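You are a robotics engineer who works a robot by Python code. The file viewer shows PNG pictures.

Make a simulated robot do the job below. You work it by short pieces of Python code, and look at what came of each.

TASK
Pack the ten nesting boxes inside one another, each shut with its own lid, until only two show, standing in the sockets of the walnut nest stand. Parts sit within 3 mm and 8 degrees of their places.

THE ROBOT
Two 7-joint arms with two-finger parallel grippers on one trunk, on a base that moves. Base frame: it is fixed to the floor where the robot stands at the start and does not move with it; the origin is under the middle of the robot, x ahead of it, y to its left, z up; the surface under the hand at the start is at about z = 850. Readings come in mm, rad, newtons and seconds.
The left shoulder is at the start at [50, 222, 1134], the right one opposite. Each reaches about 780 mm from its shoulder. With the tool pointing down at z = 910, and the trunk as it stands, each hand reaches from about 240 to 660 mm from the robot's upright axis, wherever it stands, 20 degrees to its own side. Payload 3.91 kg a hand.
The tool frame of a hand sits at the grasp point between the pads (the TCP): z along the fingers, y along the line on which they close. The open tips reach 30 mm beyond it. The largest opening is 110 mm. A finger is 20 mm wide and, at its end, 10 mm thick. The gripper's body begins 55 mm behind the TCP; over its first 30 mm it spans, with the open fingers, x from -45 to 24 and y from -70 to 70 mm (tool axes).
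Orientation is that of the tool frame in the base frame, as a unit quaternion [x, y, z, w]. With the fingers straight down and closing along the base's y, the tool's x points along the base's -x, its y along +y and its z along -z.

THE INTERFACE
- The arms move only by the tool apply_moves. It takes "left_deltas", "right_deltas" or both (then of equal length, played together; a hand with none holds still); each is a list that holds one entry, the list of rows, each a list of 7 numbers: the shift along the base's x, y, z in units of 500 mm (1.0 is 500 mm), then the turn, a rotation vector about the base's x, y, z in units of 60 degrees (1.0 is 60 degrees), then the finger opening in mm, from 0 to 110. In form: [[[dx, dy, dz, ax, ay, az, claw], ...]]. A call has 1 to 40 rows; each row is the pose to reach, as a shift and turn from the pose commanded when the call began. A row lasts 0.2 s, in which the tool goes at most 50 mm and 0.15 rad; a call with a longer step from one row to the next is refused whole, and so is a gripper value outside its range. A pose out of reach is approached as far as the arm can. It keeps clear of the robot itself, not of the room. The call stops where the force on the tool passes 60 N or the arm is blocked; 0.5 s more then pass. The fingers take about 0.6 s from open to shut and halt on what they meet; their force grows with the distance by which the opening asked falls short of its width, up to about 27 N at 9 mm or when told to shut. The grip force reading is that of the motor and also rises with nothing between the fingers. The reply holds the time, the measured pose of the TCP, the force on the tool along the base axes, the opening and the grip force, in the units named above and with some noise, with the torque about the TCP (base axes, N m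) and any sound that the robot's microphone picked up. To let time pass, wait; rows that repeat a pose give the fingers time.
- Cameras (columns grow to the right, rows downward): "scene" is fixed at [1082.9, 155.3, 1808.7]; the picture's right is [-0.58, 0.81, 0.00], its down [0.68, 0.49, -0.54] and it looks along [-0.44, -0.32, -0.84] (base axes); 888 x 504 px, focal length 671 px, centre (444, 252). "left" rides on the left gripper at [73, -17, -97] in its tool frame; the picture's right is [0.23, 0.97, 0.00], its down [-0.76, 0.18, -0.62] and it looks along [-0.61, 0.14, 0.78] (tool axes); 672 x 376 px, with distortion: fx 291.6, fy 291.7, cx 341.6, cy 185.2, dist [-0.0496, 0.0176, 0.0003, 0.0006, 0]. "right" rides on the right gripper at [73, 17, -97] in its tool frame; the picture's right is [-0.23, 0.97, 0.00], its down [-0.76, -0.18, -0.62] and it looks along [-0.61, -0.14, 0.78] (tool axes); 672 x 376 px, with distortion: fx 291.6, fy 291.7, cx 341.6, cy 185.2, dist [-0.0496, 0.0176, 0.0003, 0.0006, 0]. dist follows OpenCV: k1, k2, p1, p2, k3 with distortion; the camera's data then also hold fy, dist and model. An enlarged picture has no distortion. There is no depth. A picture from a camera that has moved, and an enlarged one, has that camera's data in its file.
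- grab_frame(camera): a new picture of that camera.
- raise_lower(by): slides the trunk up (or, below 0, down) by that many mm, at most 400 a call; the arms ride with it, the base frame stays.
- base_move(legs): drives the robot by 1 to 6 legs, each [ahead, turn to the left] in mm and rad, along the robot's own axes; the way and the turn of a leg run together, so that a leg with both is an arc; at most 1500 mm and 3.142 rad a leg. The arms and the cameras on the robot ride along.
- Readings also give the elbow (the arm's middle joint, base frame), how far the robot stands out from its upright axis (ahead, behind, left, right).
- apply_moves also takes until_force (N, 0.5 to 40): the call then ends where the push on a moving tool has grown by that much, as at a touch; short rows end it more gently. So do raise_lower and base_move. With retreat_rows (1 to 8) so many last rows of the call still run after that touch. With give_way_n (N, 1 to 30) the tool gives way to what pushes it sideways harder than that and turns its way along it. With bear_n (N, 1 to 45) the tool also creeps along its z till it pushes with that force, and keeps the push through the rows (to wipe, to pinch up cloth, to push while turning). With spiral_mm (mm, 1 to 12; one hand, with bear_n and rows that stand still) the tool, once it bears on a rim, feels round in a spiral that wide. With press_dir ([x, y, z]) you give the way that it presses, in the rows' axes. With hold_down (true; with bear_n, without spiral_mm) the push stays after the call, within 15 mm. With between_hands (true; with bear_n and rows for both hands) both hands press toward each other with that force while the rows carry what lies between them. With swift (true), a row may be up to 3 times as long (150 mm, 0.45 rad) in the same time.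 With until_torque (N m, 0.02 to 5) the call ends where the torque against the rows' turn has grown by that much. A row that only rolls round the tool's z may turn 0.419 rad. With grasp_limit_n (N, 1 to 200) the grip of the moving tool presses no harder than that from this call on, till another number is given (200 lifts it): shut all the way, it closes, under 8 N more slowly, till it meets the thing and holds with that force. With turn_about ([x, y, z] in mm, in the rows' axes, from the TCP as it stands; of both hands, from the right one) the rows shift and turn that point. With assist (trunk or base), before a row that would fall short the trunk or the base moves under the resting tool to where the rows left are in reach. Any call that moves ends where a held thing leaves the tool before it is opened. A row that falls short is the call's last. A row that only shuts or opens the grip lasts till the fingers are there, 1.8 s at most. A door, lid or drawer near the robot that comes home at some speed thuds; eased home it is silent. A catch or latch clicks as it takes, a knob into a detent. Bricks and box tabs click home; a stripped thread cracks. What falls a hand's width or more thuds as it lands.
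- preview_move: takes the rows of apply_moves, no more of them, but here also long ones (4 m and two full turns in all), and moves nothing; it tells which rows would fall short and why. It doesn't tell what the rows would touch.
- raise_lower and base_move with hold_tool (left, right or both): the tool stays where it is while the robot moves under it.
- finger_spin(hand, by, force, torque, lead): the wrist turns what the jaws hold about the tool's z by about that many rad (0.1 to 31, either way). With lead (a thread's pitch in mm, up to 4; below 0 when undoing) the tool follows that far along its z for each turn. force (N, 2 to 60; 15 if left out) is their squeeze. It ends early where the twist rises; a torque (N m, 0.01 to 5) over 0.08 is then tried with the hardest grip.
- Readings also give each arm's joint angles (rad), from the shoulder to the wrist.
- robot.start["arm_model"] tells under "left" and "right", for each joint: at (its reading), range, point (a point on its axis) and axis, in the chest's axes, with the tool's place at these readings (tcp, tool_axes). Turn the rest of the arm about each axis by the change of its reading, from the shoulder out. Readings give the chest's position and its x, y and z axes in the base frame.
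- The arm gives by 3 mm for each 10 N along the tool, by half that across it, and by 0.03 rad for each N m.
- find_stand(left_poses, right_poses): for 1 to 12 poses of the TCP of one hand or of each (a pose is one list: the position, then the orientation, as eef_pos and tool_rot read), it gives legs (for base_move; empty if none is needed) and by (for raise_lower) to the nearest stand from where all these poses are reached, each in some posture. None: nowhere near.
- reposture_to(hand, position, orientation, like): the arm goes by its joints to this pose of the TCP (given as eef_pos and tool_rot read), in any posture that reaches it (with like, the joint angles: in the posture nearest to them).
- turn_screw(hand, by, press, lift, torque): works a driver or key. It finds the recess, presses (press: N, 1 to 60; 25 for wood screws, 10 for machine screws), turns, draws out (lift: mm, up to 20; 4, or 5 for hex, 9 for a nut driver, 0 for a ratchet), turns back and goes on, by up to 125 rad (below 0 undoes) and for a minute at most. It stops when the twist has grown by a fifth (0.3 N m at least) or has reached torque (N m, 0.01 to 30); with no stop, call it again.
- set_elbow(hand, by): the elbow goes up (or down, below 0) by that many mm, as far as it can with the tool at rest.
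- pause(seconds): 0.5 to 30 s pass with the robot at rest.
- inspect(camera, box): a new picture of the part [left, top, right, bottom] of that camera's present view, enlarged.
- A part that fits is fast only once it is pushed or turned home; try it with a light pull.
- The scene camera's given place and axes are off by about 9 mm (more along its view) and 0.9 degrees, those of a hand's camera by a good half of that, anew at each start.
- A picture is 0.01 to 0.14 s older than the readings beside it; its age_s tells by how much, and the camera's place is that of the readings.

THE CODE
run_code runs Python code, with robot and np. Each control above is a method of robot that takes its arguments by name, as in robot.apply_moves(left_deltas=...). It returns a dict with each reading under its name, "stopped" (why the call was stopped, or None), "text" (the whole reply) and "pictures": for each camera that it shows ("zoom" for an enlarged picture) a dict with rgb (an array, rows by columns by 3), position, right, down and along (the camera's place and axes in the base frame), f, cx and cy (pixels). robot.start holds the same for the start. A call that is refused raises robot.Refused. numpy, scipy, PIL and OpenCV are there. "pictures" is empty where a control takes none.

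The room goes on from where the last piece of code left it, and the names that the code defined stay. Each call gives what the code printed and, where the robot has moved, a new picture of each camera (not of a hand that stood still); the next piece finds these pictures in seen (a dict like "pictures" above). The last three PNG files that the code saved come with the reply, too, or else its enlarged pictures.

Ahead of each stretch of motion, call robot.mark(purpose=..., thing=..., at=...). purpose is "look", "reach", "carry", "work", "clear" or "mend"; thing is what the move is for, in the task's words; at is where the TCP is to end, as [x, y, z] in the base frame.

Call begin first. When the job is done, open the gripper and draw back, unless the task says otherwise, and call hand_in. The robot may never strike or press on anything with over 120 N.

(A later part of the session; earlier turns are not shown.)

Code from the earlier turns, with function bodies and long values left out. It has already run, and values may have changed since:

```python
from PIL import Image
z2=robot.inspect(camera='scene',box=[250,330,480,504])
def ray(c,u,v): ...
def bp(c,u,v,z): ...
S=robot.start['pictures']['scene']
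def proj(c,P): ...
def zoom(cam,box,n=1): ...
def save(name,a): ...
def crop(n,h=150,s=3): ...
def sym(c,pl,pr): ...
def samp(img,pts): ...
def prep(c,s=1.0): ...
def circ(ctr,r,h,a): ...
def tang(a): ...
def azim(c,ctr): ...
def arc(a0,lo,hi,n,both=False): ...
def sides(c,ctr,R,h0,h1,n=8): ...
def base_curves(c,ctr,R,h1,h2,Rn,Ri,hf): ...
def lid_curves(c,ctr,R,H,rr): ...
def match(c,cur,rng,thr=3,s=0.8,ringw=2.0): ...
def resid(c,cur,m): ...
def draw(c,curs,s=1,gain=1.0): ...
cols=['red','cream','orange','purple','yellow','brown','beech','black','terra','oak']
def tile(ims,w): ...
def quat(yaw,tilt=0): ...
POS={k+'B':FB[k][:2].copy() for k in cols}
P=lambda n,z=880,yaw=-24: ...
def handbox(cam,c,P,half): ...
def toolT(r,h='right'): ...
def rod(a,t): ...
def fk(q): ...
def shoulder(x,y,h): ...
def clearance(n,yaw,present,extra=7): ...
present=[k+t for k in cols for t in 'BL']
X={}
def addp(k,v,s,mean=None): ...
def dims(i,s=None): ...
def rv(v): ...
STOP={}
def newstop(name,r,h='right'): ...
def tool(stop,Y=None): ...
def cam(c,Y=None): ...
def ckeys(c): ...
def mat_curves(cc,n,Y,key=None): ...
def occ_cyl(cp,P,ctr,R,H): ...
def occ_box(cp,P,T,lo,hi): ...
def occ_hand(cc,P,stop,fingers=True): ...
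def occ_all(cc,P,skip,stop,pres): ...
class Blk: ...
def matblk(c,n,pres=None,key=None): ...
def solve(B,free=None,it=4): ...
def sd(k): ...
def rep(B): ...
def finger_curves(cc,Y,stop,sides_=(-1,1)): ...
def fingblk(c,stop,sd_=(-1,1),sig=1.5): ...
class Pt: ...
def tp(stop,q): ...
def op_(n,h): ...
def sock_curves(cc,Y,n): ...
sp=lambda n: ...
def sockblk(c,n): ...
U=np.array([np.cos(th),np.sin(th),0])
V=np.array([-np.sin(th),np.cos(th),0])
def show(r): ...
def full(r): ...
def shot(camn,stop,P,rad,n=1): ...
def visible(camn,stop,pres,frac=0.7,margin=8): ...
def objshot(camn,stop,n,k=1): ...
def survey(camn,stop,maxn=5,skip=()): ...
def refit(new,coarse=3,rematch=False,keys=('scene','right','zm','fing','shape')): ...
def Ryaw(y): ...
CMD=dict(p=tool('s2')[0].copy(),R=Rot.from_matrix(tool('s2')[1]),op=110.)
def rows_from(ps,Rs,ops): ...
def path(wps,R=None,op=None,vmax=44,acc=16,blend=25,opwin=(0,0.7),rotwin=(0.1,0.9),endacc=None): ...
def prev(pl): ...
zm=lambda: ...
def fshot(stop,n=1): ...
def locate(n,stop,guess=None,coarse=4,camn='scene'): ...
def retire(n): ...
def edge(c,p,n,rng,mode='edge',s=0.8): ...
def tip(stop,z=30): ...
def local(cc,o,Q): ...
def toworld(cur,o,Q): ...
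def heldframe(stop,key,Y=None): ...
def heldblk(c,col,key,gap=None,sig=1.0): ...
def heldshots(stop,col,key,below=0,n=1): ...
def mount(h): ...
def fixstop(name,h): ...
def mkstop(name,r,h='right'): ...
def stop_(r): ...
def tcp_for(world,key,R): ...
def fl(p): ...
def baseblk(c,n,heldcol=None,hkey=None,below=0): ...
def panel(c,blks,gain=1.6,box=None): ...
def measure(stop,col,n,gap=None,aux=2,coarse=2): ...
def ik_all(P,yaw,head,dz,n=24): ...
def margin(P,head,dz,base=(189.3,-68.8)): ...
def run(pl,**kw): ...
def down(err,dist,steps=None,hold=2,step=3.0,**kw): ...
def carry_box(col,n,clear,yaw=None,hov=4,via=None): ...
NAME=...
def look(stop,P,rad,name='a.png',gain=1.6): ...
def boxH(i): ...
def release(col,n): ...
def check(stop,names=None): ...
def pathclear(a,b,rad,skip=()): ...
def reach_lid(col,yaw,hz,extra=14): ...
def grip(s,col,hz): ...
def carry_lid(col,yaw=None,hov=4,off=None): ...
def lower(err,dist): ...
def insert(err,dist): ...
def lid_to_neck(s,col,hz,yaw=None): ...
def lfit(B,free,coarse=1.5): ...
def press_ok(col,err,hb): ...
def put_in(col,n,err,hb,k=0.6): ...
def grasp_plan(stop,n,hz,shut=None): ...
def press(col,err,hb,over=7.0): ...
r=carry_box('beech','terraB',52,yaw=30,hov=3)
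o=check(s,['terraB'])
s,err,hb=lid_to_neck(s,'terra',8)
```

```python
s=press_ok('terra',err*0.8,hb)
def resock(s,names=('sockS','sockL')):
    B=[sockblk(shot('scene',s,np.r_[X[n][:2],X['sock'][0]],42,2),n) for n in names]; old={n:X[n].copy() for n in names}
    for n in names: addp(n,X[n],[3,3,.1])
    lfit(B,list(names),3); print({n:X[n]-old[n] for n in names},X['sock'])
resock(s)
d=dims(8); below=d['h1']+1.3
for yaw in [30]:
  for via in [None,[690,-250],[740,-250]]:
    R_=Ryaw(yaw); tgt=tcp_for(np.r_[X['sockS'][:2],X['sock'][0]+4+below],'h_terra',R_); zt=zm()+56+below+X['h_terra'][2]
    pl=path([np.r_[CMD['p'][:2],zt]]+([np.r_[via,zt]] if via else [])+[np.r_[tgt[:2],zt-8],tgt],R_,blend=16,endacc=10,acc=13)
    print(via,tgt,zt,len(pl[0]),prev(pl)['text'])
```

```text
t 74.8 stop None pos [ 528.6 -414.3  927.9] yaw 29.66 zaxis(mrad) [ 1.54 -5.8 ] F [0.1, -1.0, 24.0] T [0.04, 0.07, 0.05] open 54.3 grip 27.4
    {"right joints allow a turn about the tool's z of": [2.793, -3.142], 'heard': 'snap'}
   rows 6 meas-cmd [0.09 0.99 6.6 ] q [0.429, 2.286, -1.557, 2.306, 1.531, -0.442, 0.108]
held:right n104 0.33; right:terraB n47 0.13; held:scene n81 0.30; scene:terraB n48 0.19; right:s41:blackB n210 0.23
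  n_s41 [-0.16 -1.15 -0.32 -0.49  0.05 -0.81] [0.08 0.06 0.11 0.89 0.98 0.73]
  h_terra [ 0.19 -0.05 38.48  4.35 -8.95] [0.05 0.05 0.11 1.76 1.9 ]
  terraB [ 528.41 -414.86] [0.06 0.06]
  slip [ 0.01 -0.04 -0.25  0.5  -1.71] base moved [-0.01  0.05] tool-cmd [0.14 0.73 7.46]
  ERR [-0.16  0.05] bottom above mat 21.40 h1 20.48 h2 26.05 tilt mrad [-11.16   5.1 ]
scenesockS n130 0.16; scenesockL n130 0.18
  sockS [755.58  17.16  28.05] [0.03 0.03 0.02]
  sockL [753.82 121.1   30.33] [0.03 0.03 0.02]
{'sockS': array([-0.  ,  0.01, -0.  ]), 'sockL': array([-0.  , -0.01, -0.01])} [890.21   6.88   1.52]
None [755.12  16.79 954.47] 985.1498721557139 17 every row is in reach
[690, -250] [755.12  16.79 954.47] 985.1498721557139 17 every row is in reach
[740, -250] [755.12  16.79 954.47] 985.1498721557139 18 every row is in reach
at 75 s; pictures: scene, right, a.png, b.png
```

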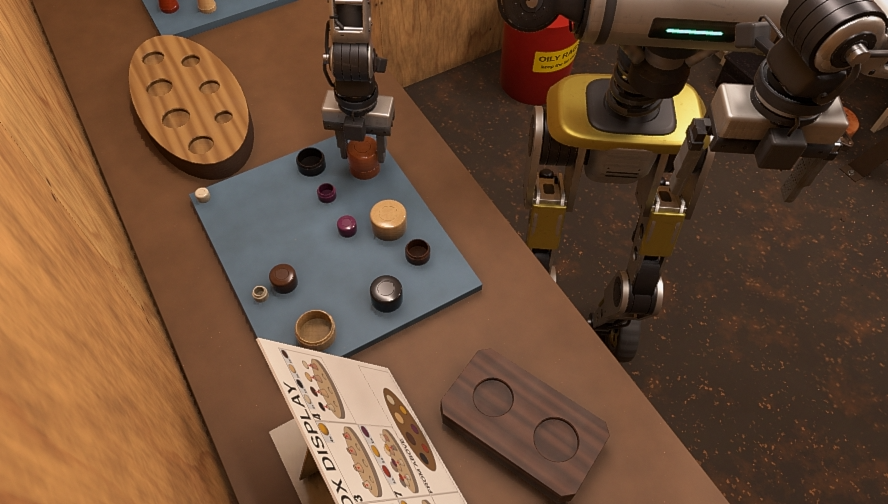

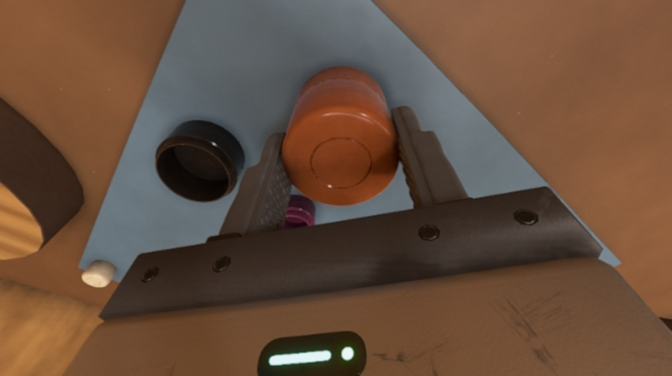

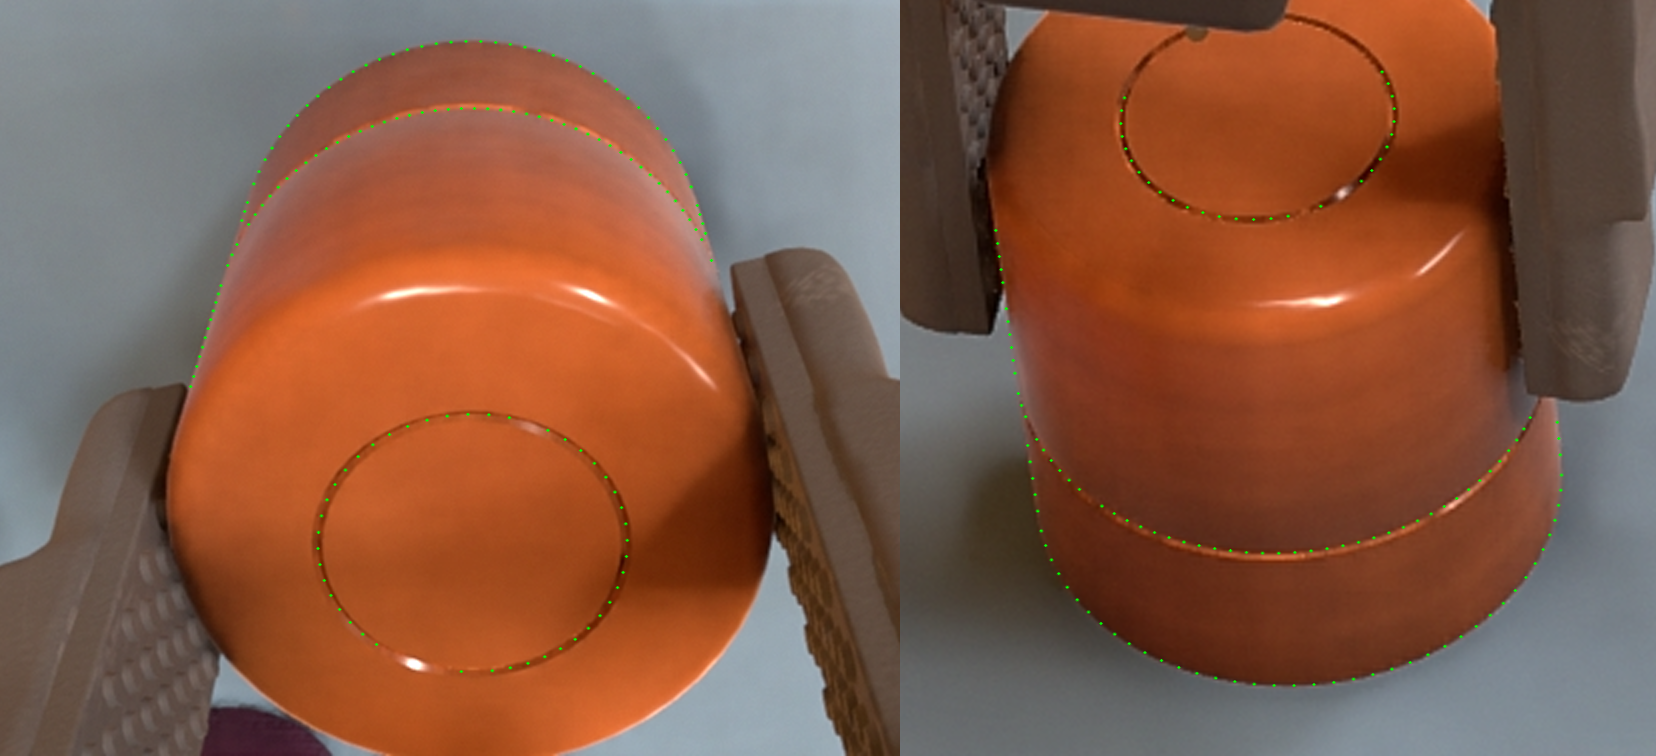

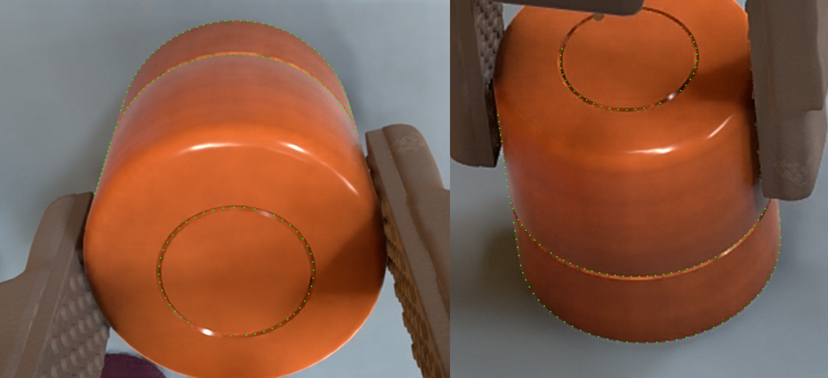

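```python
R_=Ryaw(30); tgt=tcp_for(np.r_[X['sockS'][:2],X['sock'][0]+4+below],'h_terra',R_); zt=zm()+56+below+X['h_terra'][2]
pl=path([np.r_[CMD['p'][:2],zt],np.r_[tgt[:2],zt-6],tgt],R_,blend=16,endacc=10,acc=13)
def ext(pl,ps): return (pl[0]+[np.array(p,float) for p in ps],pl[1]+[pl[1][-1]]*len(ps),pl[2]+[0]*len(ps))
for e in [[0,0,-12],[0,15,-12],[0,30,-12],[0,60,-12],[0,104,-12]]: print(e,prev(ext(pl,[tgt+e]))['text'])
print(prev(ext(pl,[tgt-[0,0,12],tgt+[0,0,30],[720,-150,985],np.r_[X['creamL'],950],np.r_[X['creamL'],903],np.r_[X['creamB'],940],np.r_[X['creamB'],910],np.r_[X['purpleB'],940],np.r_[X['brownB'],950],np.r_[X['brownL'],910],np.r_[X['brownB'],950],np.r_[X['blackB'],960]]))['text'])
# card corners from two cameras
lc=cam(dict(STOP['l1']['pic'],cam='left',stop='l1')); zc=cam(dict(z2['pictures']['zoom'],cam='scene'))
print(bp(zc,510,110,853),bp(lc,395,163,853),bp(lc,582,213,853))
for h in [1060,1080,1100,1120]: q=bp(zc,136,22,h); print(h,q@U,q@V)
q=bp(zc,510,110,853); print(q@U,q@V, 'sock',X['sockS'][:2]@U[:2],X['sockS'][:2]@V[:2],'oakB',X['oakB']@U[:2],X['oakB']@V[:2])
```

```text
[0, 0, -12] every row is in reach
[0, 15, -12] every row is in reach
[0, 30, -12] every row is in reach
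[0, 60, -12] every row is in reach
[0, 104, -12] every row is in reach
every row is in reach
[ 799.95 -142.6   853.  ] [ 801.32 -141.06  853.  ] [965.17 249.26 853.  ]
1060 942.3739362284502 148.47516240814463
1080 942.4422166635969 159.67090328726138
1100 942.5104970987436 170.86664416637814
1120 942.57877753389 182.0623850454949
792.7761016567041 178.21082991009126 sock 690.0183784766172 308.3341044570769 oakB 863.0113011093745 80.88294122674235
at 75 s; pictures: scene
```

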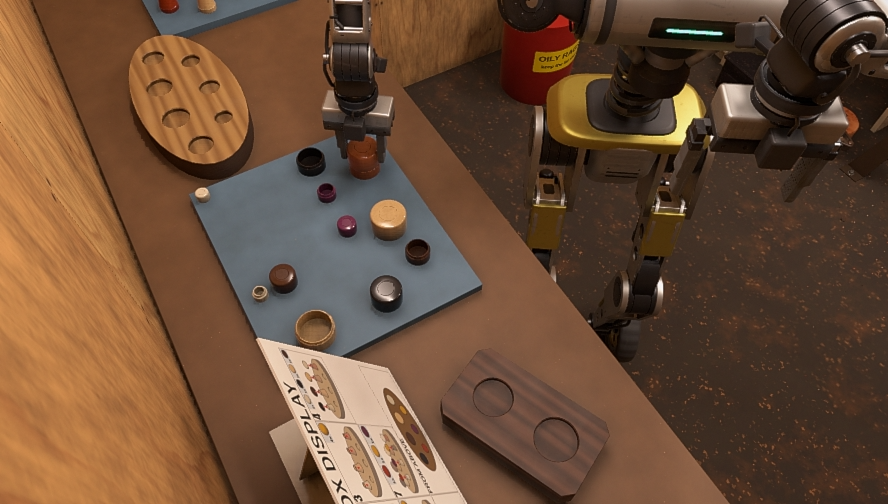

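```python
def measure_sock(stop,col,n):
    key='h_'+col; d=dims(cols.index(col)); o,Q=heldframe(stop,key); below=d['h1']+1.3; zt=X['sock'][0]; top=o[2]+d['H']
    P=np.r_[X[n][:2],(top+zt)/2]; rad=np.hypot(d['R']+3,(top-zt)/2)+1
    c1=shot('right',stop,P,rad,2); c2=shot('scene',stop,P,rad,2); h0=X[key].copy(); b0=X[n].copy(); addp(key,h0,[.3,.2,.3,5,15]); addp(n,b0,[.5,.5,.05]); addp('sock',X['sock'],[.5,.05,.05])
    def occ(cc,P,k):
        o,Q=heldframe(stop,key); return occ_hand(cc,P,stop)|occ_cyl(cc['position'],P,o-[0,0,below+.2],d['R']+.4,d['H']+below+.6)
    sb=lambda c:Blk(c,[n,'sock'],lambda cc,Y:sock_curves(cc,Y,n),occ,name=c['cam']+n)
    B=[heldblk(c1,col,key,'gap'),sb(c1),heldblk(c2,col,key,'gap'),sb(c2)]
    m='sockL' if n=='sockS' else None
    A=[sockblk(shot(cn,stop,np.r_[X[m][:2],zt],36),m) for cn in('right','scene')] if m else []
    lfit(B+A,['n_'+stop,key,n,'gap','sock']+([m] if m else []),2)
    o,Q=heldframe(stop,key); bot=o-Q[:,2]*(d['h1']+X['gap'][0]); err=X[n][:2]-bot[:2]
    print('  slip',X[key]-h0,'socket moved',X[n]-b0,'tool-cmd',tool(stop)[0]-CMD['p']); print('  ERR',err,'above top',bot[2]-X['sock'][0],'tilt',Q[:2,2]*1000)
    save('a.png',np.hstack([panel(c1,B[:2]),panel(c2,B[2:])])); return err,bot[2]-X['sock'][0]
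zt=zm()+68+below+X['h_terra'][2]
pl=path([np.r_[CMD['p'][:2],zt],np.r_[tgt[:2],zt-12],tgt],R_,blend=16,endacc=9,acc=13,vmax=40)
print(prev(ext(pl,[tgt+[0,30,-12]]))['text'])
robot.mark(purpose='carry',thing='shut terracotta nest into the smaller socket of the walnut nest stand',at=fl(tgt-[0,0,10.5]))
r=run(pl); full(r); present.remove('terraB'); s=stop_(r); err,hb=measure_sock(s,'terra','sockS')
```

```text
every row is in reach
t 80.2 stop None pos [755.3  16.2 954.8] yaw 29.55 zaxis(mrad) [-1.42 -2.44] F [-0.3, 0.0, -0.7] T [-0.04, -0.02, 0.0] open 54.6 grip 27.3
    {"right joints allow a turn about the tool's z of": [2.443, -3.665]}
   rows 19 meas-cmd [ 0.18 -0.59  0.33] q [1.203, 0.67, -1.211, 1.379, 1.267, -1.637, 0.702]
{'right_joint angles': [1.203, 0.67, -1.211, 1.379, 1.267, -1.637, 0.702], 'right_elbow': [636.9, -245.0, 1131.8], 'robot x, y, heading': [192.0, -67.1, 0.573], 'chest position': [190.1, -67.8, 1213.2], 'chest axes': [[0.8413, 0.5406, -0.0001], [-0.5406, 0.8413, 0.0001], [0.0001, 0.0, 1.0]], 'left_eef_pos': [533.0, 143.0, 1262.7]}
held:right n110 0.23; rightsockS n31 0.15; held:scene n42 0.20; scenesockS n36 0.13; rightsockL n93 0.19; scenesockL n130 0.20
  n_s42 [-0.22 -0.37 -0.28 -0.51 -0.69 -0.3 ] [0.14 0.08 0.26 0.91 1.02 0.79]
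  h_terra [ 0.34  0.1  38.29 -1.47 -1.87] [0.06 0.04 0.16 1.37 1.85]
  sockS [755.65  17.22  28.04] [0.11 0.06 0.03]
  gap [1.19] [0.17]
  sock [890.39   6.9    1.51] [0.29 0.04 0.02]
  sockL [753.89 121.1   30.35] [0.11 0.03 0.03]
  slip [ 0.15  0.15 -0.19 -5.82  7.08] socket moved [ 0.07  0.06 -0.01] tool-cmd [ 0.48 -0.2   0.67]
  ERR [0.54 0.79] above top 4.777847350573211 tilt [ 1.93 -0.09]
at 80 s; pictures: scene, right, a.png
```

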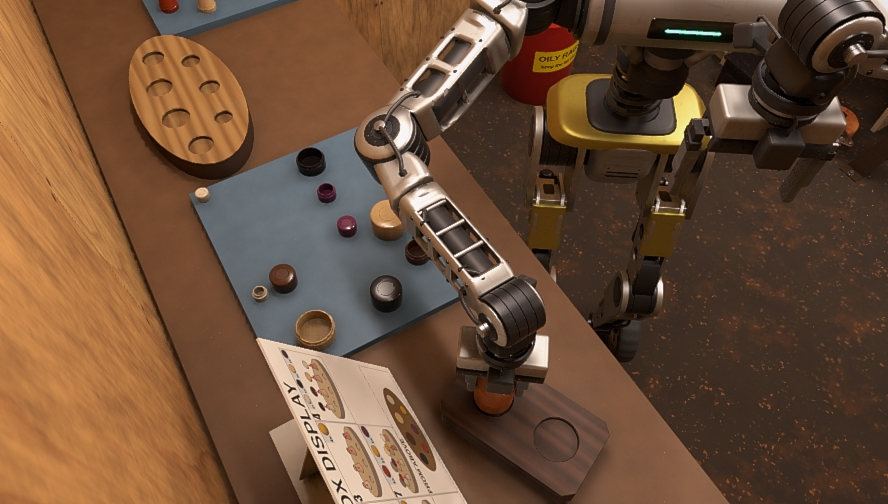

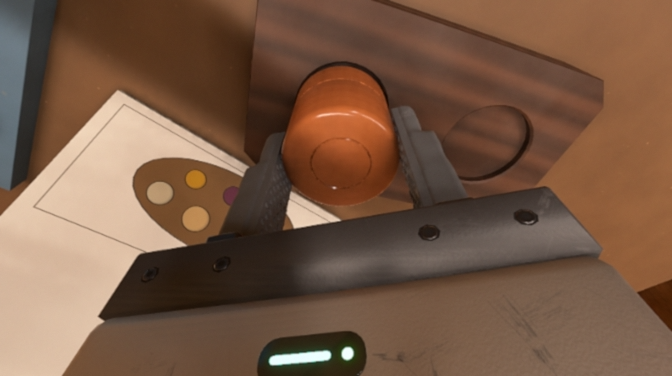

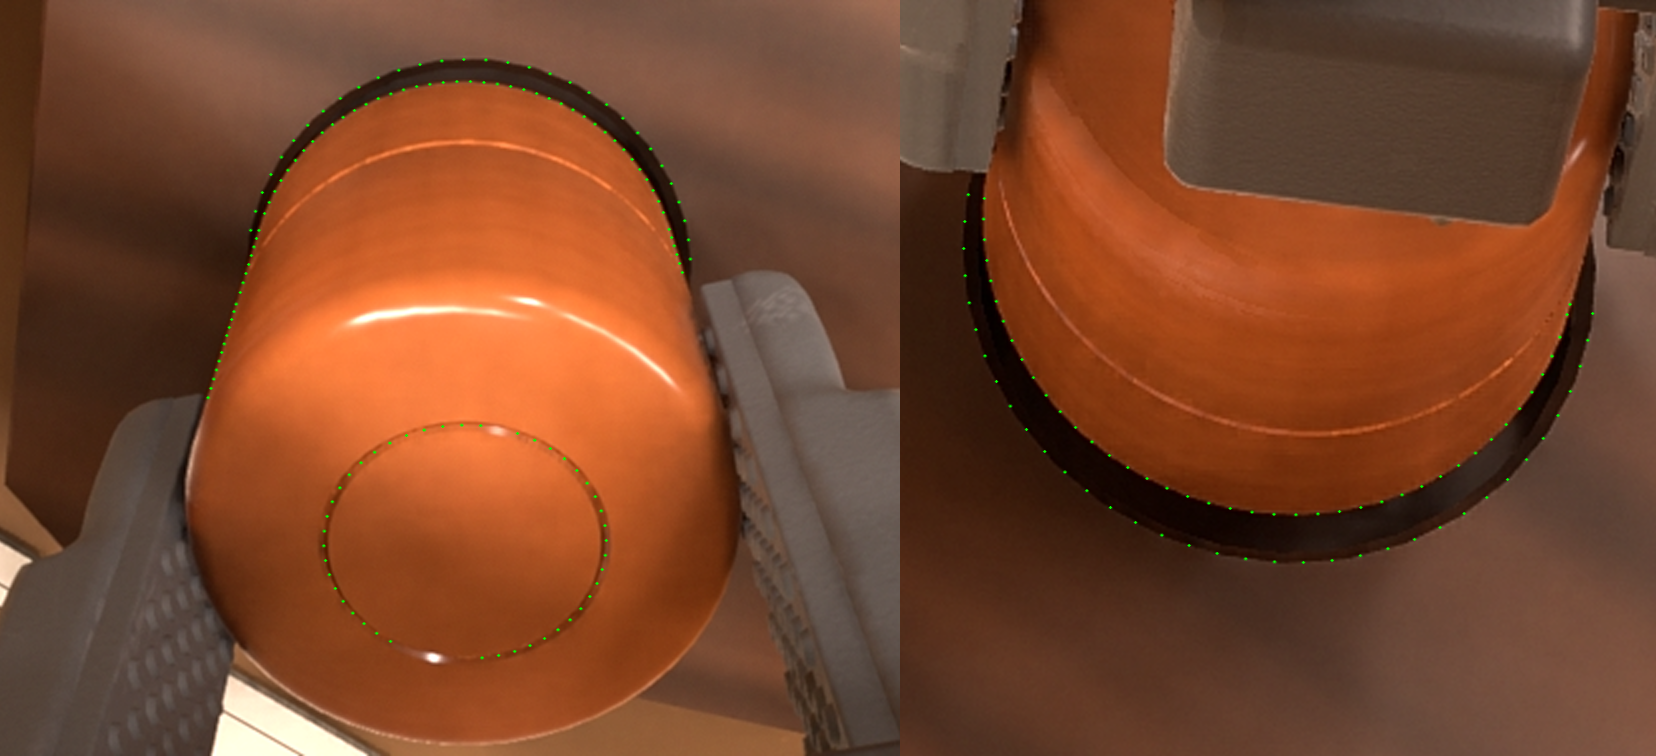

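```python
D=hb+6.5+1.5
r=down(err*0.8,D,steps=[1.2,3.5,6,8.5,11,D],hold=0,until_force=10); s=stop_(r)
look(s,np.r_[X['sockS'][:2],905],48,gain=1.4); print('bottom',heldframe(s,'h_terra')[0]-[*X['sockS'][:2],X['sock'][0]+below])
```

```text
t 81.8 stop None pos [755.5  17.2 943.6] yaw 29.55 zaxis(mrad) [-1.42 -2.44] F [-0.3, -0.3, 5.0] T [-0.06, 0.01, 0.01] open 54.6 grip 27.4
    {"right joints allow a turn about the tool's z of": [2.618, -3.665]}
   rows 6 meas-cmd [-0.05 -0.22  1.91] q [1.185, 0.661, -1.216, 1.363, 1.253, -1.614, 0.695]
bottom [ 0.12 -0.11 -7.25]
at 82 s; pictures: scene, right, a.png
```

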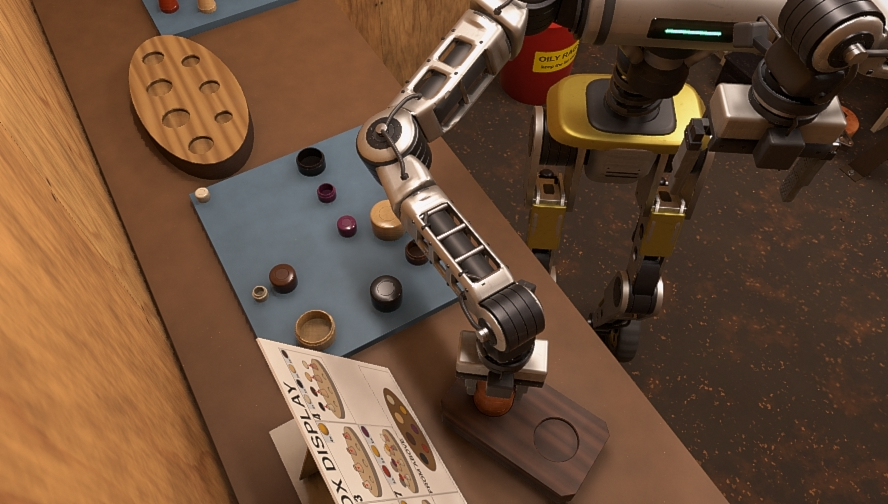

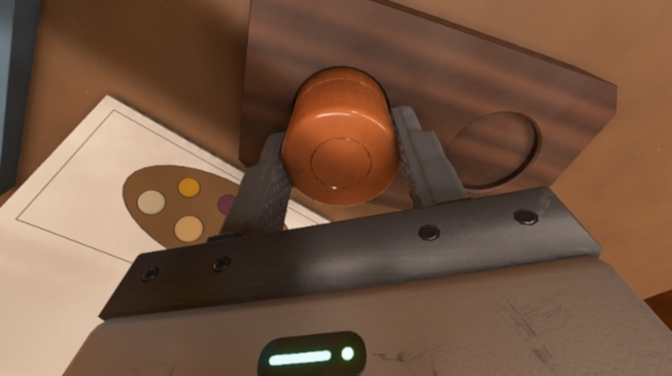

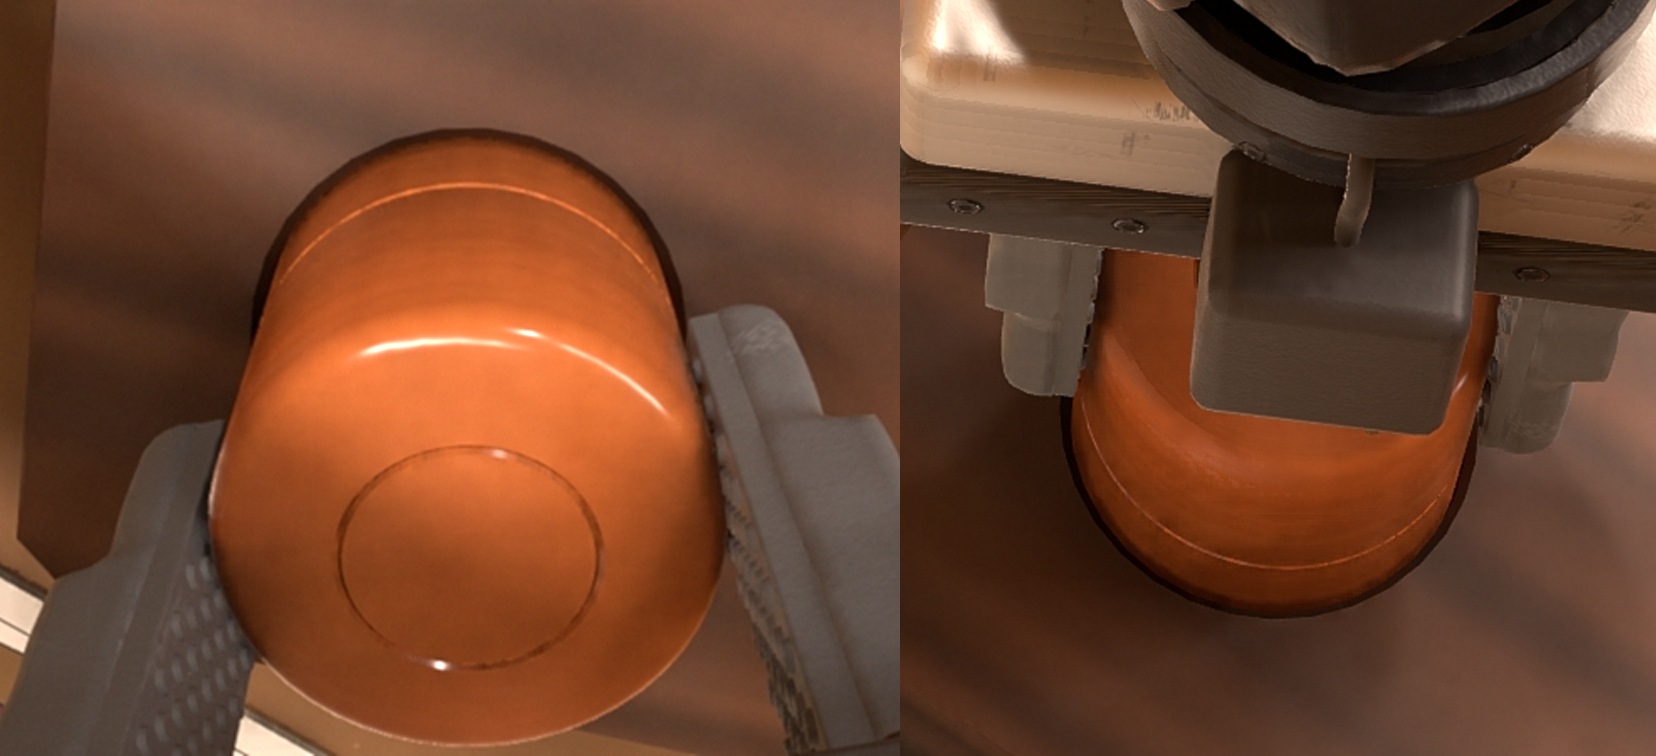

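```python
Sc=cam(dict(S,cam='scene')); wall=[bp(Sc,*p,852)@U for p in [(40,0),(122,250),(205,500)]]; print('wall u',wall,'creamL u',X['creamL']@U[:2],'oval',bp(Sc,215,178,852))
assert min(wall)>X['creamL']@U[:2]+85
def release_at(col,ztop,thing):
    d=dims(cols.index(col)); op=2*d['R']+11; p0=CMD['p']+[0,0,1.0]; tgt=np.r_[p0[:2],ztop]
    robot.mark(purpose='clear',thing=thing,at=fl(tgt)); CMD['op']=op; ps,Rs,ops=path([tgt],acc=16)
    return run(([CMD['p'].copy()]+ps,[CMD['R']]+Rs,[op]+ops))
r=release_at('terra',X['sock'][0]-6.5+boxH(8)+30+10,'terracotta nest in its socket'); s=stop_(r)
o=check(s,['creamL','creamB']); assert 'UNSURE' not in o['creamL']
s=reach_lid('cream',5,6)
```

```text
wall u [np.float64(1042.3363745664717), np.float64(1076.76794570759), np.float64(1096.7877895676284)] creamL u 921.2706630614455 oval [ 700.59 -625.09  852.  ]
t 83.7 stop None pos [756.   17.5 980.3] yaw 29.55 zaxis(mrad) [-1.42 -2.44] F [0.2, -0.3, -0.8] T [0.02, 0.04, -0.02] open 66.4 grip 0.1
    {"right joints allow a turn about the tool's z of": [2.443, -3.665]}
   rows 4 meas-cmd [ 0.45  0.08 -0.65] q [1.241, 0.67, -1.183, 1.391, 1.285, -1.696, 0.709]
{'creamL': '[ 0.01 -0.01] q0.28 123/124', 'creamB': '[ 0.01 -0.01] q0.17 235/238'}
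t 87.9 stop None pos [ 750.1 -593.1  919.6] yaw 4.70 zaxis(mrad) [-4.   -0.16] F [-0.1, -0.4, -0.7] T [-0.02, 0.0, 0.02] open 38.3 grip 0.0
    {"right joints allow a turn about the tool's z of": [3.316, -2.443]}
   rows 19 meas-cmd [ 0.63  0.71 -0.35] q [0.887, 1.665, -1.546, 0.845, 2.089, -1.145, -0.449]
right:s45:creamL n124 0.45; scene:s45:creamL n59 0.37
  n_s45 [-1.53  0.63  0.24 -0.28  1.34 -0.42] [0.11 0.1  0.17 1.09 1.14 1.2 ]
  creamL [ 750.26 -593.22] [0.06 0.09]
  lid moved [0.19 0.09] err [ 0.52 -0.27] tool-cmd [ 0.4   0.83 -0.1 ]
at 88 s; pictures: scene, right, a.png
```

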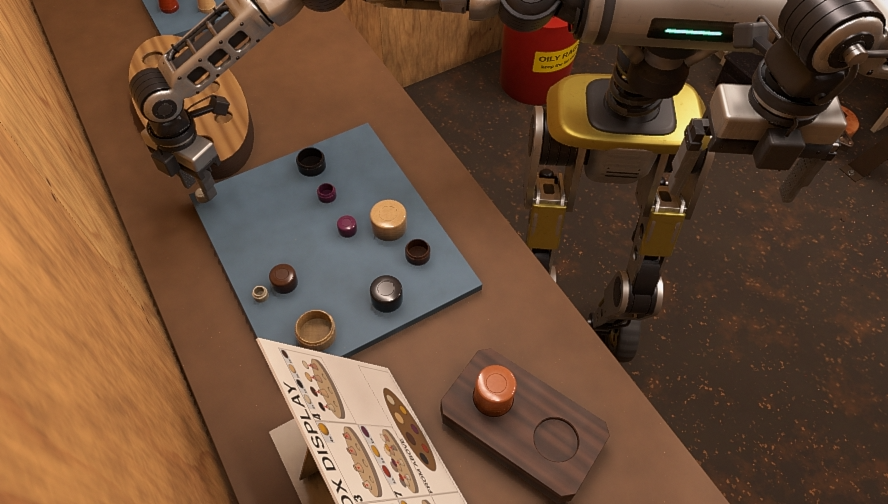

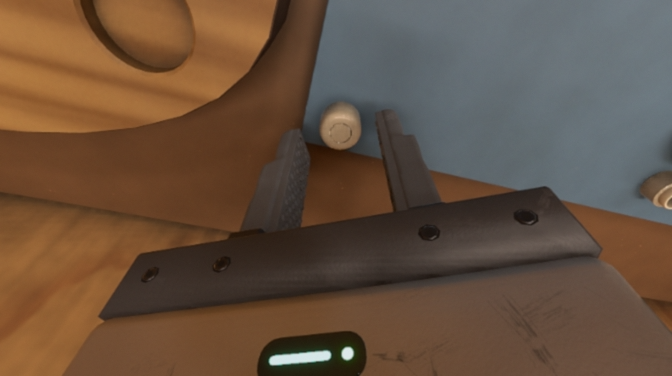

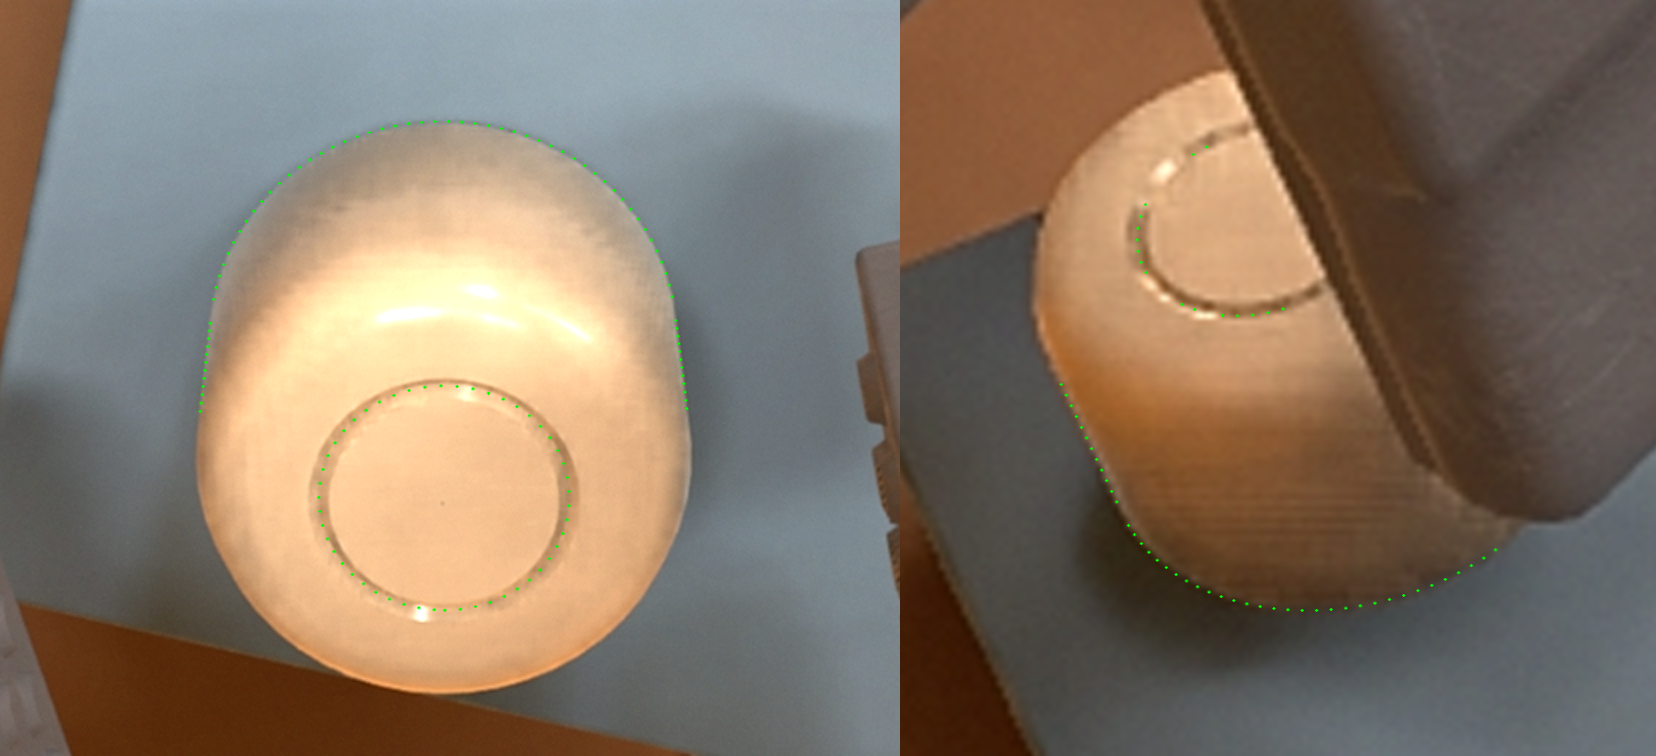

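```python
s=grip(s,'cream',5.6)
s=carry_lid('cream',hov=3.5); err,hb=measure(s,'cream','creamB',aux=1)
```

```text
t 89.4 stop None pos [ 750.2 -593.8  903.9] yaw 4.81 zaxis(mrad) [-6.   -0.25] F [-0.1, 0.0, 0.2] T [-0.01, 0.02, -0.02] open 22.2 grip 27.0
    {"right joints allow a turn about the tool's z of": [3.491, -2.443]}
   rows 4 meas-cmd [ 0.47  0.15 -1.09] q [0.866, 1.632, -1.583, 0.806, 2.14, -1.114, -0.475]
held:right n90 0.37; held:scene n41 0.28
  n_s46 [ 0.03 -0.13 -0.12 -0.51  0.36  0.38] [0.2  0.24 0.3  1.2  1.19 1.2 ]
  h_cream [ -0.57   0.08  35.5   -7.49 -12.48] [0.11 0.05 0.25 2.97 3.6 ]
  lid at [-0.24 -0.87  0.37] tool-cmd [-0.06 -0.28 -0.22]
t 91.8 stop None pos [ 829.  -375.4  924.9] yaw 4.70 zaxis(mrad) [1.83 4.08] F [-0.4, 0.1, 0.6] T [-0.01, 0.03, 0.01] open 22.2 grip 26.8
    {"right joints allow a turn about the tool's z of": [2.618, -3.142]}
   rows 10 meas-cmd [-0.31 -0.22 -0.25] q [0.96, 1.417, -1.19, 1.175, 1.58, -1.328, 0.229]
held:right n89 0.46; right:creamB n68 0.15; held:scene n40 0.40; scene:creamB n63 0.22; right:s47:brownL n82 1.19
  n_s47 [ 0.74 -0.35  1.12 -0.12 -0.72  0.05] [0.08 0.07 0.17 1.1  1.1  1.06]
  h_cream [ -0.4    0.15  35.13 -11.1  -17.01] [0.07 0.04 0.15 2.94 3.16]
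  creamB [ 830.48 -374.54] [0.04 0.05]
  slip [ 0.17  0.06 -0.37 -3.6  -4.53] base moved [ 0.01 -0.  ] tool-cmd [ 0.61 -0.45  0.37]
  ERR [0.13 0.77] bottom above mat 21.50 h1 11.69 h2 17.26 tilt mrad [-17.31 -16.17]
at 92 s; pictures: scene, right, a.png
```

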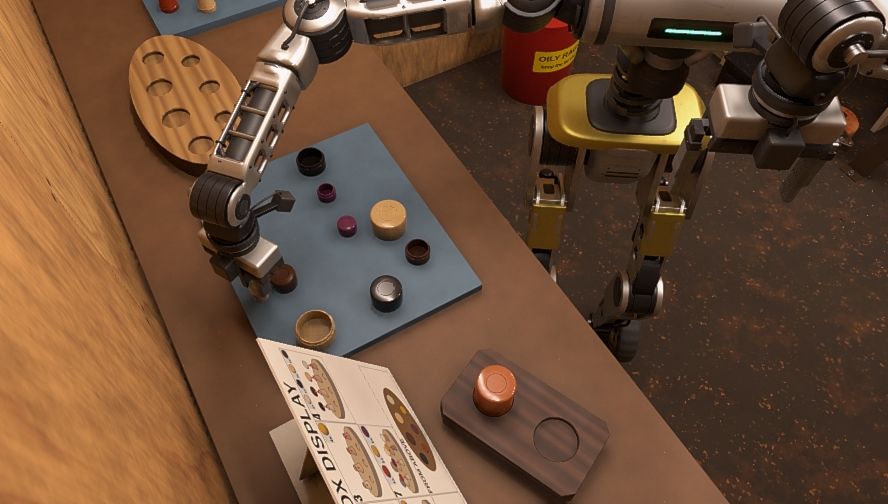

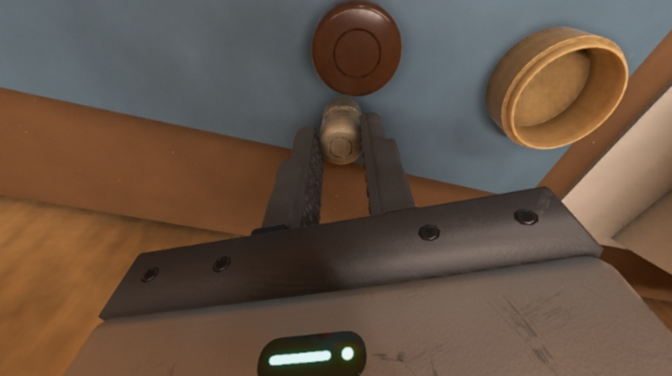

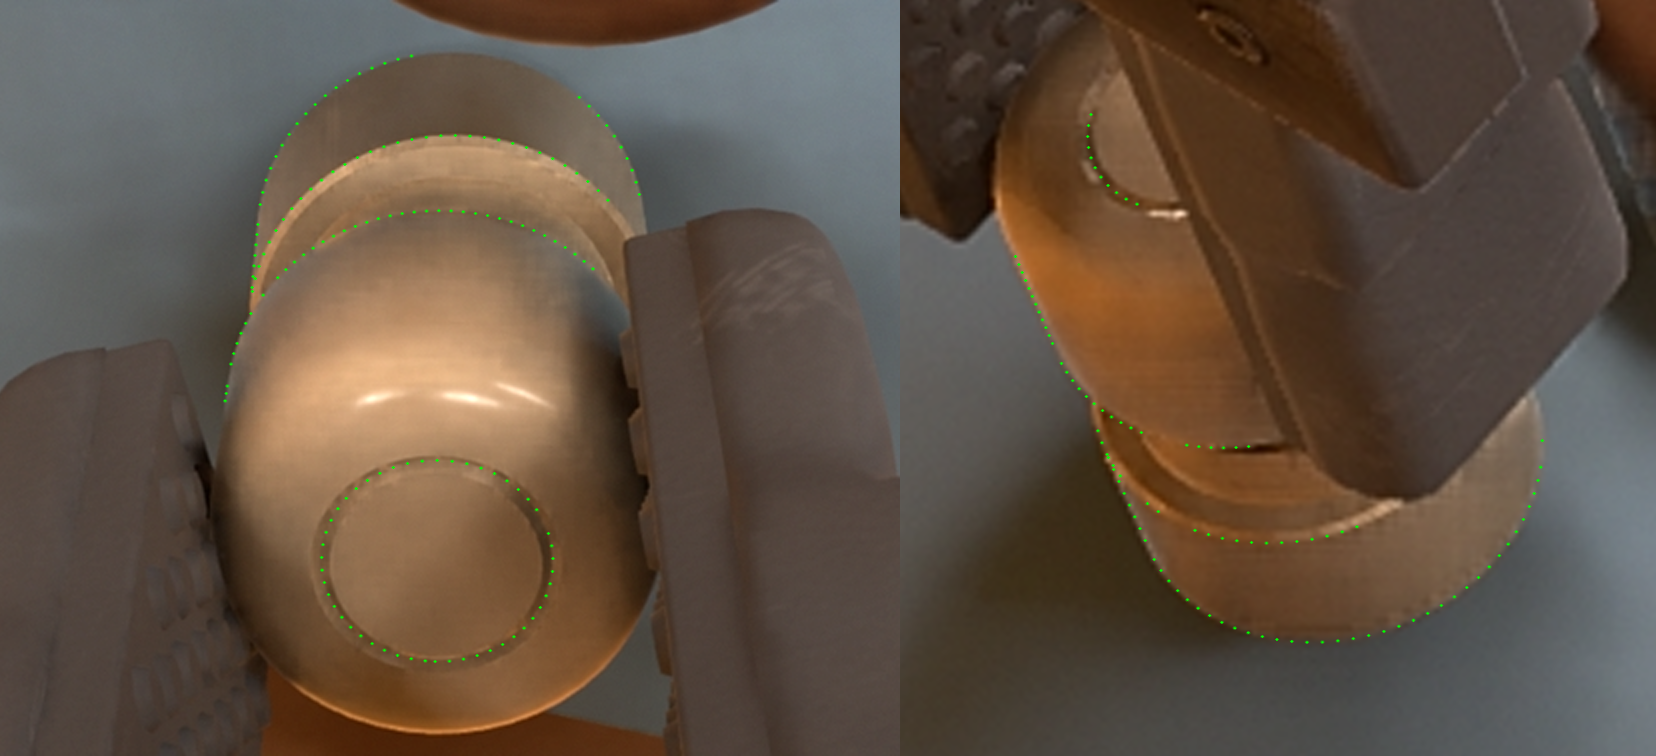

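```python
def press_ok(col,err,hb,over=7.0):
    r,s=press(col,err,hb,over); err,hb=measure(s,col,col+'B',aux=1); Image.open('a.png').resize((828,378)).save('b.png')
    assert r.get('heard')=='snap' and hb-dims(cols.index(col))['h1']<1.6 and not r['stopped'],'look first'
    return s
X['h_cream'][3:]*=0.4
s=press_ok('cream',err*0.8,hb,6.0)
o=check(s,['purpleB']); assert 'UNSURE' not in o['purpleB']
r=carry_box('cream','purpleB',46,yaw=22,hov=3); s=stop_(r); err,hb=measure(s,'cream','purpleB',gap='gap',aux=1)
```

```text
t 93.4 stop None pos [ 828.7 -374.6  915.2] yaw 4.58 zaxis(mrad) [7.75 6.32] F [-1.9, -0.3, 13.5] T [-0.02, 0.07, -0.03] open 21.7 grip 27.3
    {"right joints allow a turn about the tool's z of": [2.793, -3.142], 'heard': 'snap'}
   rows 6 meas-cmd [-0.72 -0.04  5.87] q [0.939, 1.403, -1.194, 1.159, 1.583, -1.297, 0.225]
held:right n89 0.40; right:creamB n22 0.12; held:scene n35 0.41; scene:creamB n23 0.27; right:s48:brownL n85 1.27
  n_s48 [-0.39 -0.76 -0.77  0.87 -1.17  0.49] [0.07 0.08 0.19 1.17 1.13 1.12]
  h_cream [-0.29  0.01 35.14 -2.58 -4.27] [0.06 0.04 0.15 3.44 3.1 ]
  creamB [ 830.18 -374.72] [0.06 0.08]
  slip [ 0.1  -0.14  0.01  1.85  2.54] base moved [-0.3  -0.18] tool-cmd [ 0.5  -0.29  7.13]
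  ERR [-0.25 -0.06] bottom above mat 12.44 h1 11.69 h2 17.26 tilt mrad [-10.21  -7.1 ]
{'purpleB': '[-0.02 -0.05] q0.17 237/238'}
t 96.1 stop None pos [ 616.9 -426.   939.4] yaw 21.79 zaxis(mrad) [-3.48  7.48] F [-0.9, -0.5, -0.8] T [0.0, 0.0, -0.04] open 21.7 grip 27.1
    {"right joints allow a turn about the tool's z of": [2.967, -2.967]}
   rows 11 meas-cmd [ 0.22  0.47 -0.28] q [0.984, 2.135, -1.592, 2.037, 1.634, -0.969, 0.068]
held:right n83 0.35; right:purpleB n137 0.17; held:scene n81 0.19; scene:purpleB n150 0.18; right:s49:oakL n123 0.33
  n_s49 [-0.26 -1.83 -0.23 -1.07  0.88  1.51] [0.08 0.06 0.12 0.89 0.99 0.55]
  h_cream [-0.03 -0.06 34.99 -1.19 -2.09] [0.05 0.03 0.12 2.21 2.25]
  purpleB [ 617.49 -425.95] [0.04 0.03]
  gap [1.32] [0.09]
  slip [ 0.27 -0.07 -0.15  1.39  2.17] base moved [-0.05 -0.11] tool-cmd [-0.36  0.49  0.21]
  ERR [ 1.26 -0.23] bottom above mat 23.01 h1 14.20 h2 19.77 tilt mrad [ 1.52 -7.57]
at 96 s; pictures: scene, right, b.png, a.png
```

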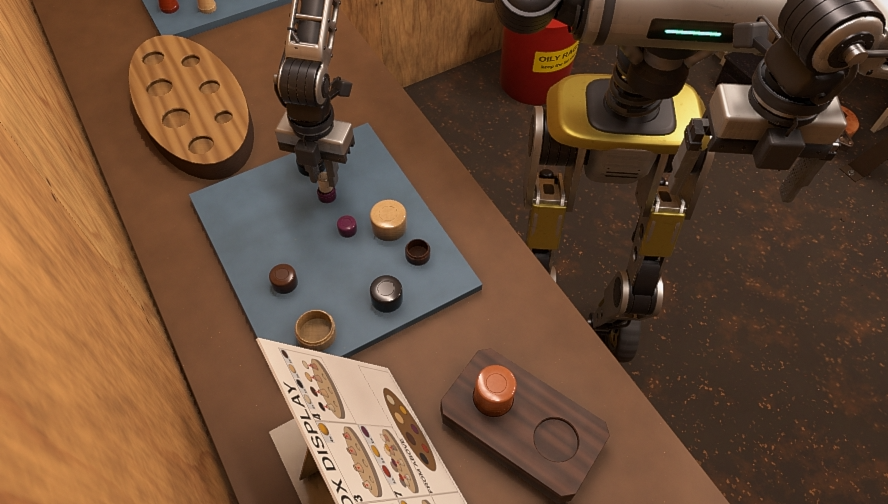

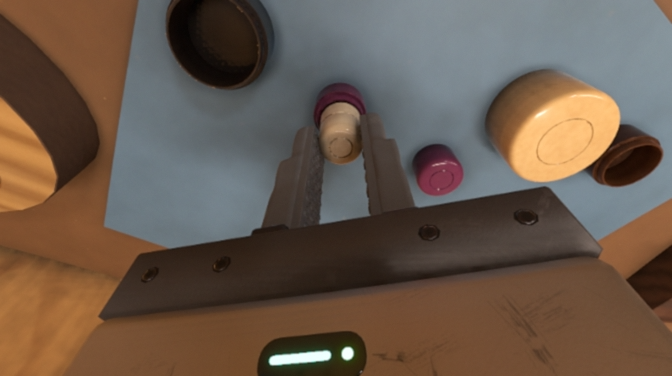

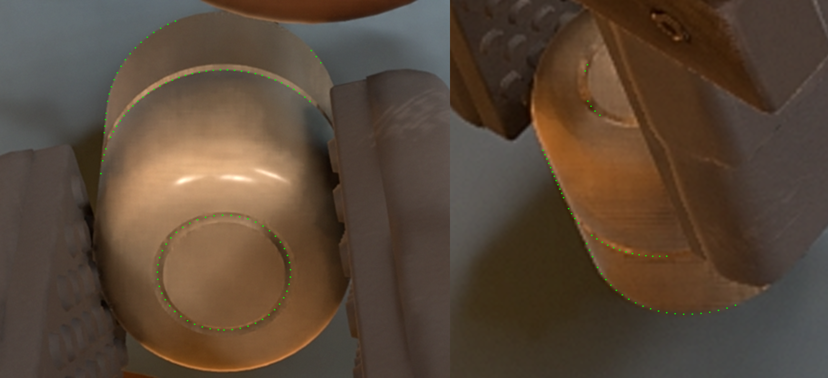

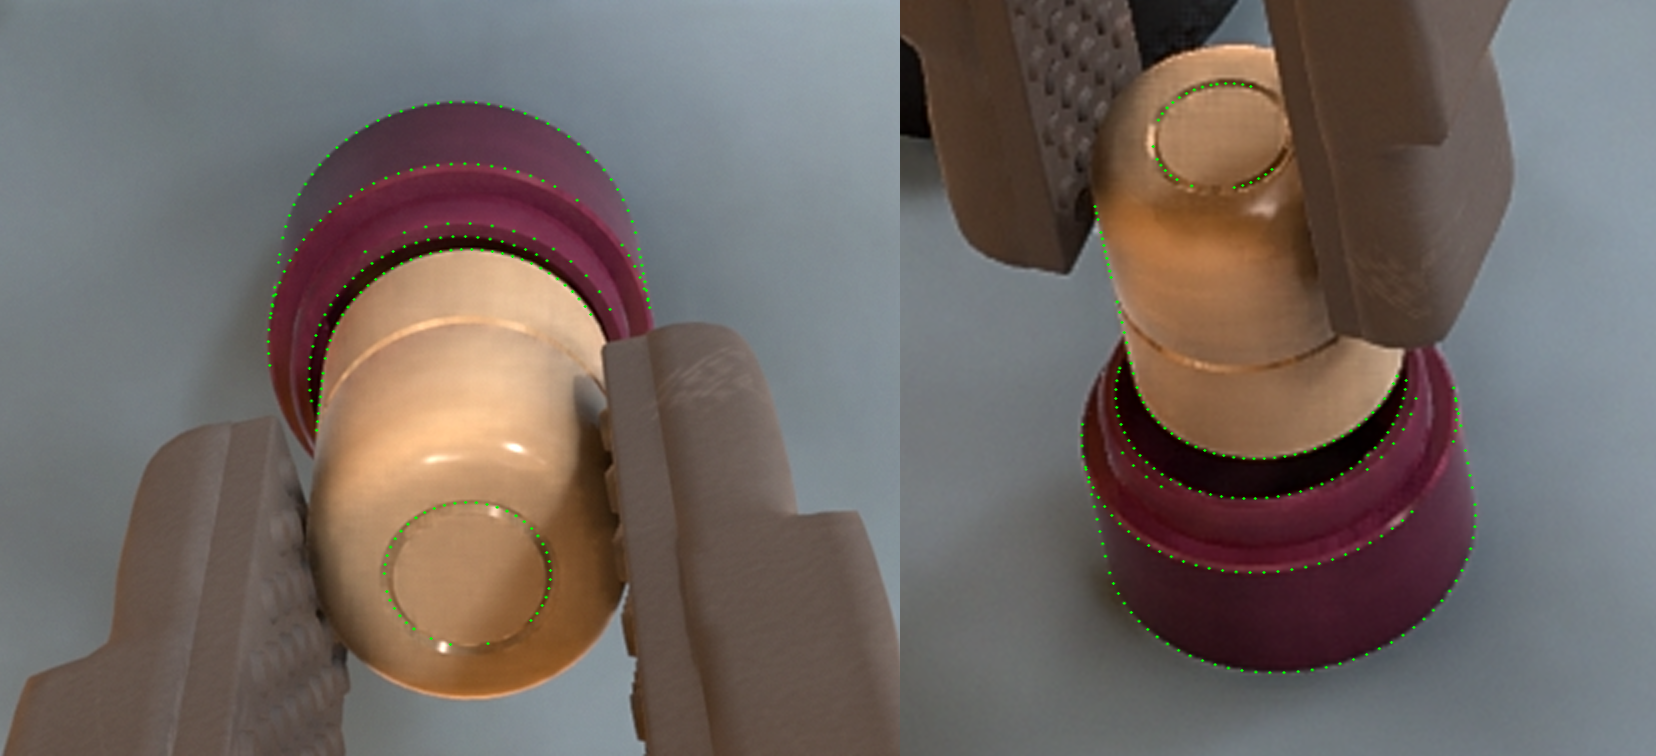

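```python
s=put_in('cream','purpleB',err,hb-0.3,k=0.65)
o=check(s,['purpleL','oakL','brownB']); assert not any('UNSURE' in v for v in o.values())
for n in present: POS[n]=X[n][:2].copy()
for n in ['purpleL','purpleB','brownB','blackB']: print(n,[(y,int(clearance(n,y,present)[0])) for y in range(-40,91,10)])
```

```text
t 97.8 stop None pos [ 617.  -426.3  919.4] yaw 21.79 zaxis(mrad) [-3.48  7.48] F [-1.7, 0.8, 0.3] T [-0.02, -0.03, -0.02] open 21.7 grip 26.9
    {"right joints allow a turn about the tool's z of": [2.793, -2.967]}
   rows 7 meas-cmd [-0.49  0.32 -0.36] q [0.972, 2.089, -1.639, 2.009, 1.606, -0.911, 0.086]
bottom [0.38 0.8  2.92]
t 99.0 stop None pos [ 617.7 -425.3  938.4] yaw 21.79 zaxis(mrad) [-1.13  5.89] F [0.0, 0.5, -0.3] T [0.0, -0.02, 0.01] open 32.9 grip 0.1
    {"right joints allow a turn about the tool's z of": [2.967, -2.967]}
   rows 3 meas-cmd [0.21 1.32 0.07] q [0.976, 2.131, -1.588, 2.033, 1.637, -0.96, 0.068]
{'purpleL': '[0.09 0.12] q0.19 118/124', 'oakL': '[0.78 0.51] q0.18 123/124', 'brownB': '[-0.01  0.01] q0.17 238/238'}
purpleL [(-40, 28), (-30, 25), (-20, 21), (-10, 15), (0, 9), (10, 5), (20, 2), (30, 2), (40, 3), (50, 3), (60, 2), (70, 3), (80, 7), (90, 12)]
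purpleB [(-40, 12), (-30, 14), (-20, 13), (-10, 12), (0, 13), (10, 17), (20, 21), (30, 27), (40, 33), (50, 37), (60, 39), (70, 39), (80, 36), (90, 31)]
brownB [(-40, 5), (-30, 3), (-20, 4), (-10, 4), (0, 3), (10, 4), (20, 7), (30, 12), (40, 19), (50, 26), (60, 31), (70, 28), (80, 27), (90, 27)]
blackB [(-40, 13), (-30, 14), (-20, 13), (-10, 13), (0, 16), (10, 21), (20, 28), (30, 36), (40, 42), (50, 46), (60, 48), (70, 48), (80, 45), (90, 40)]
at 99 s; pictures: scene, right, b.png
```

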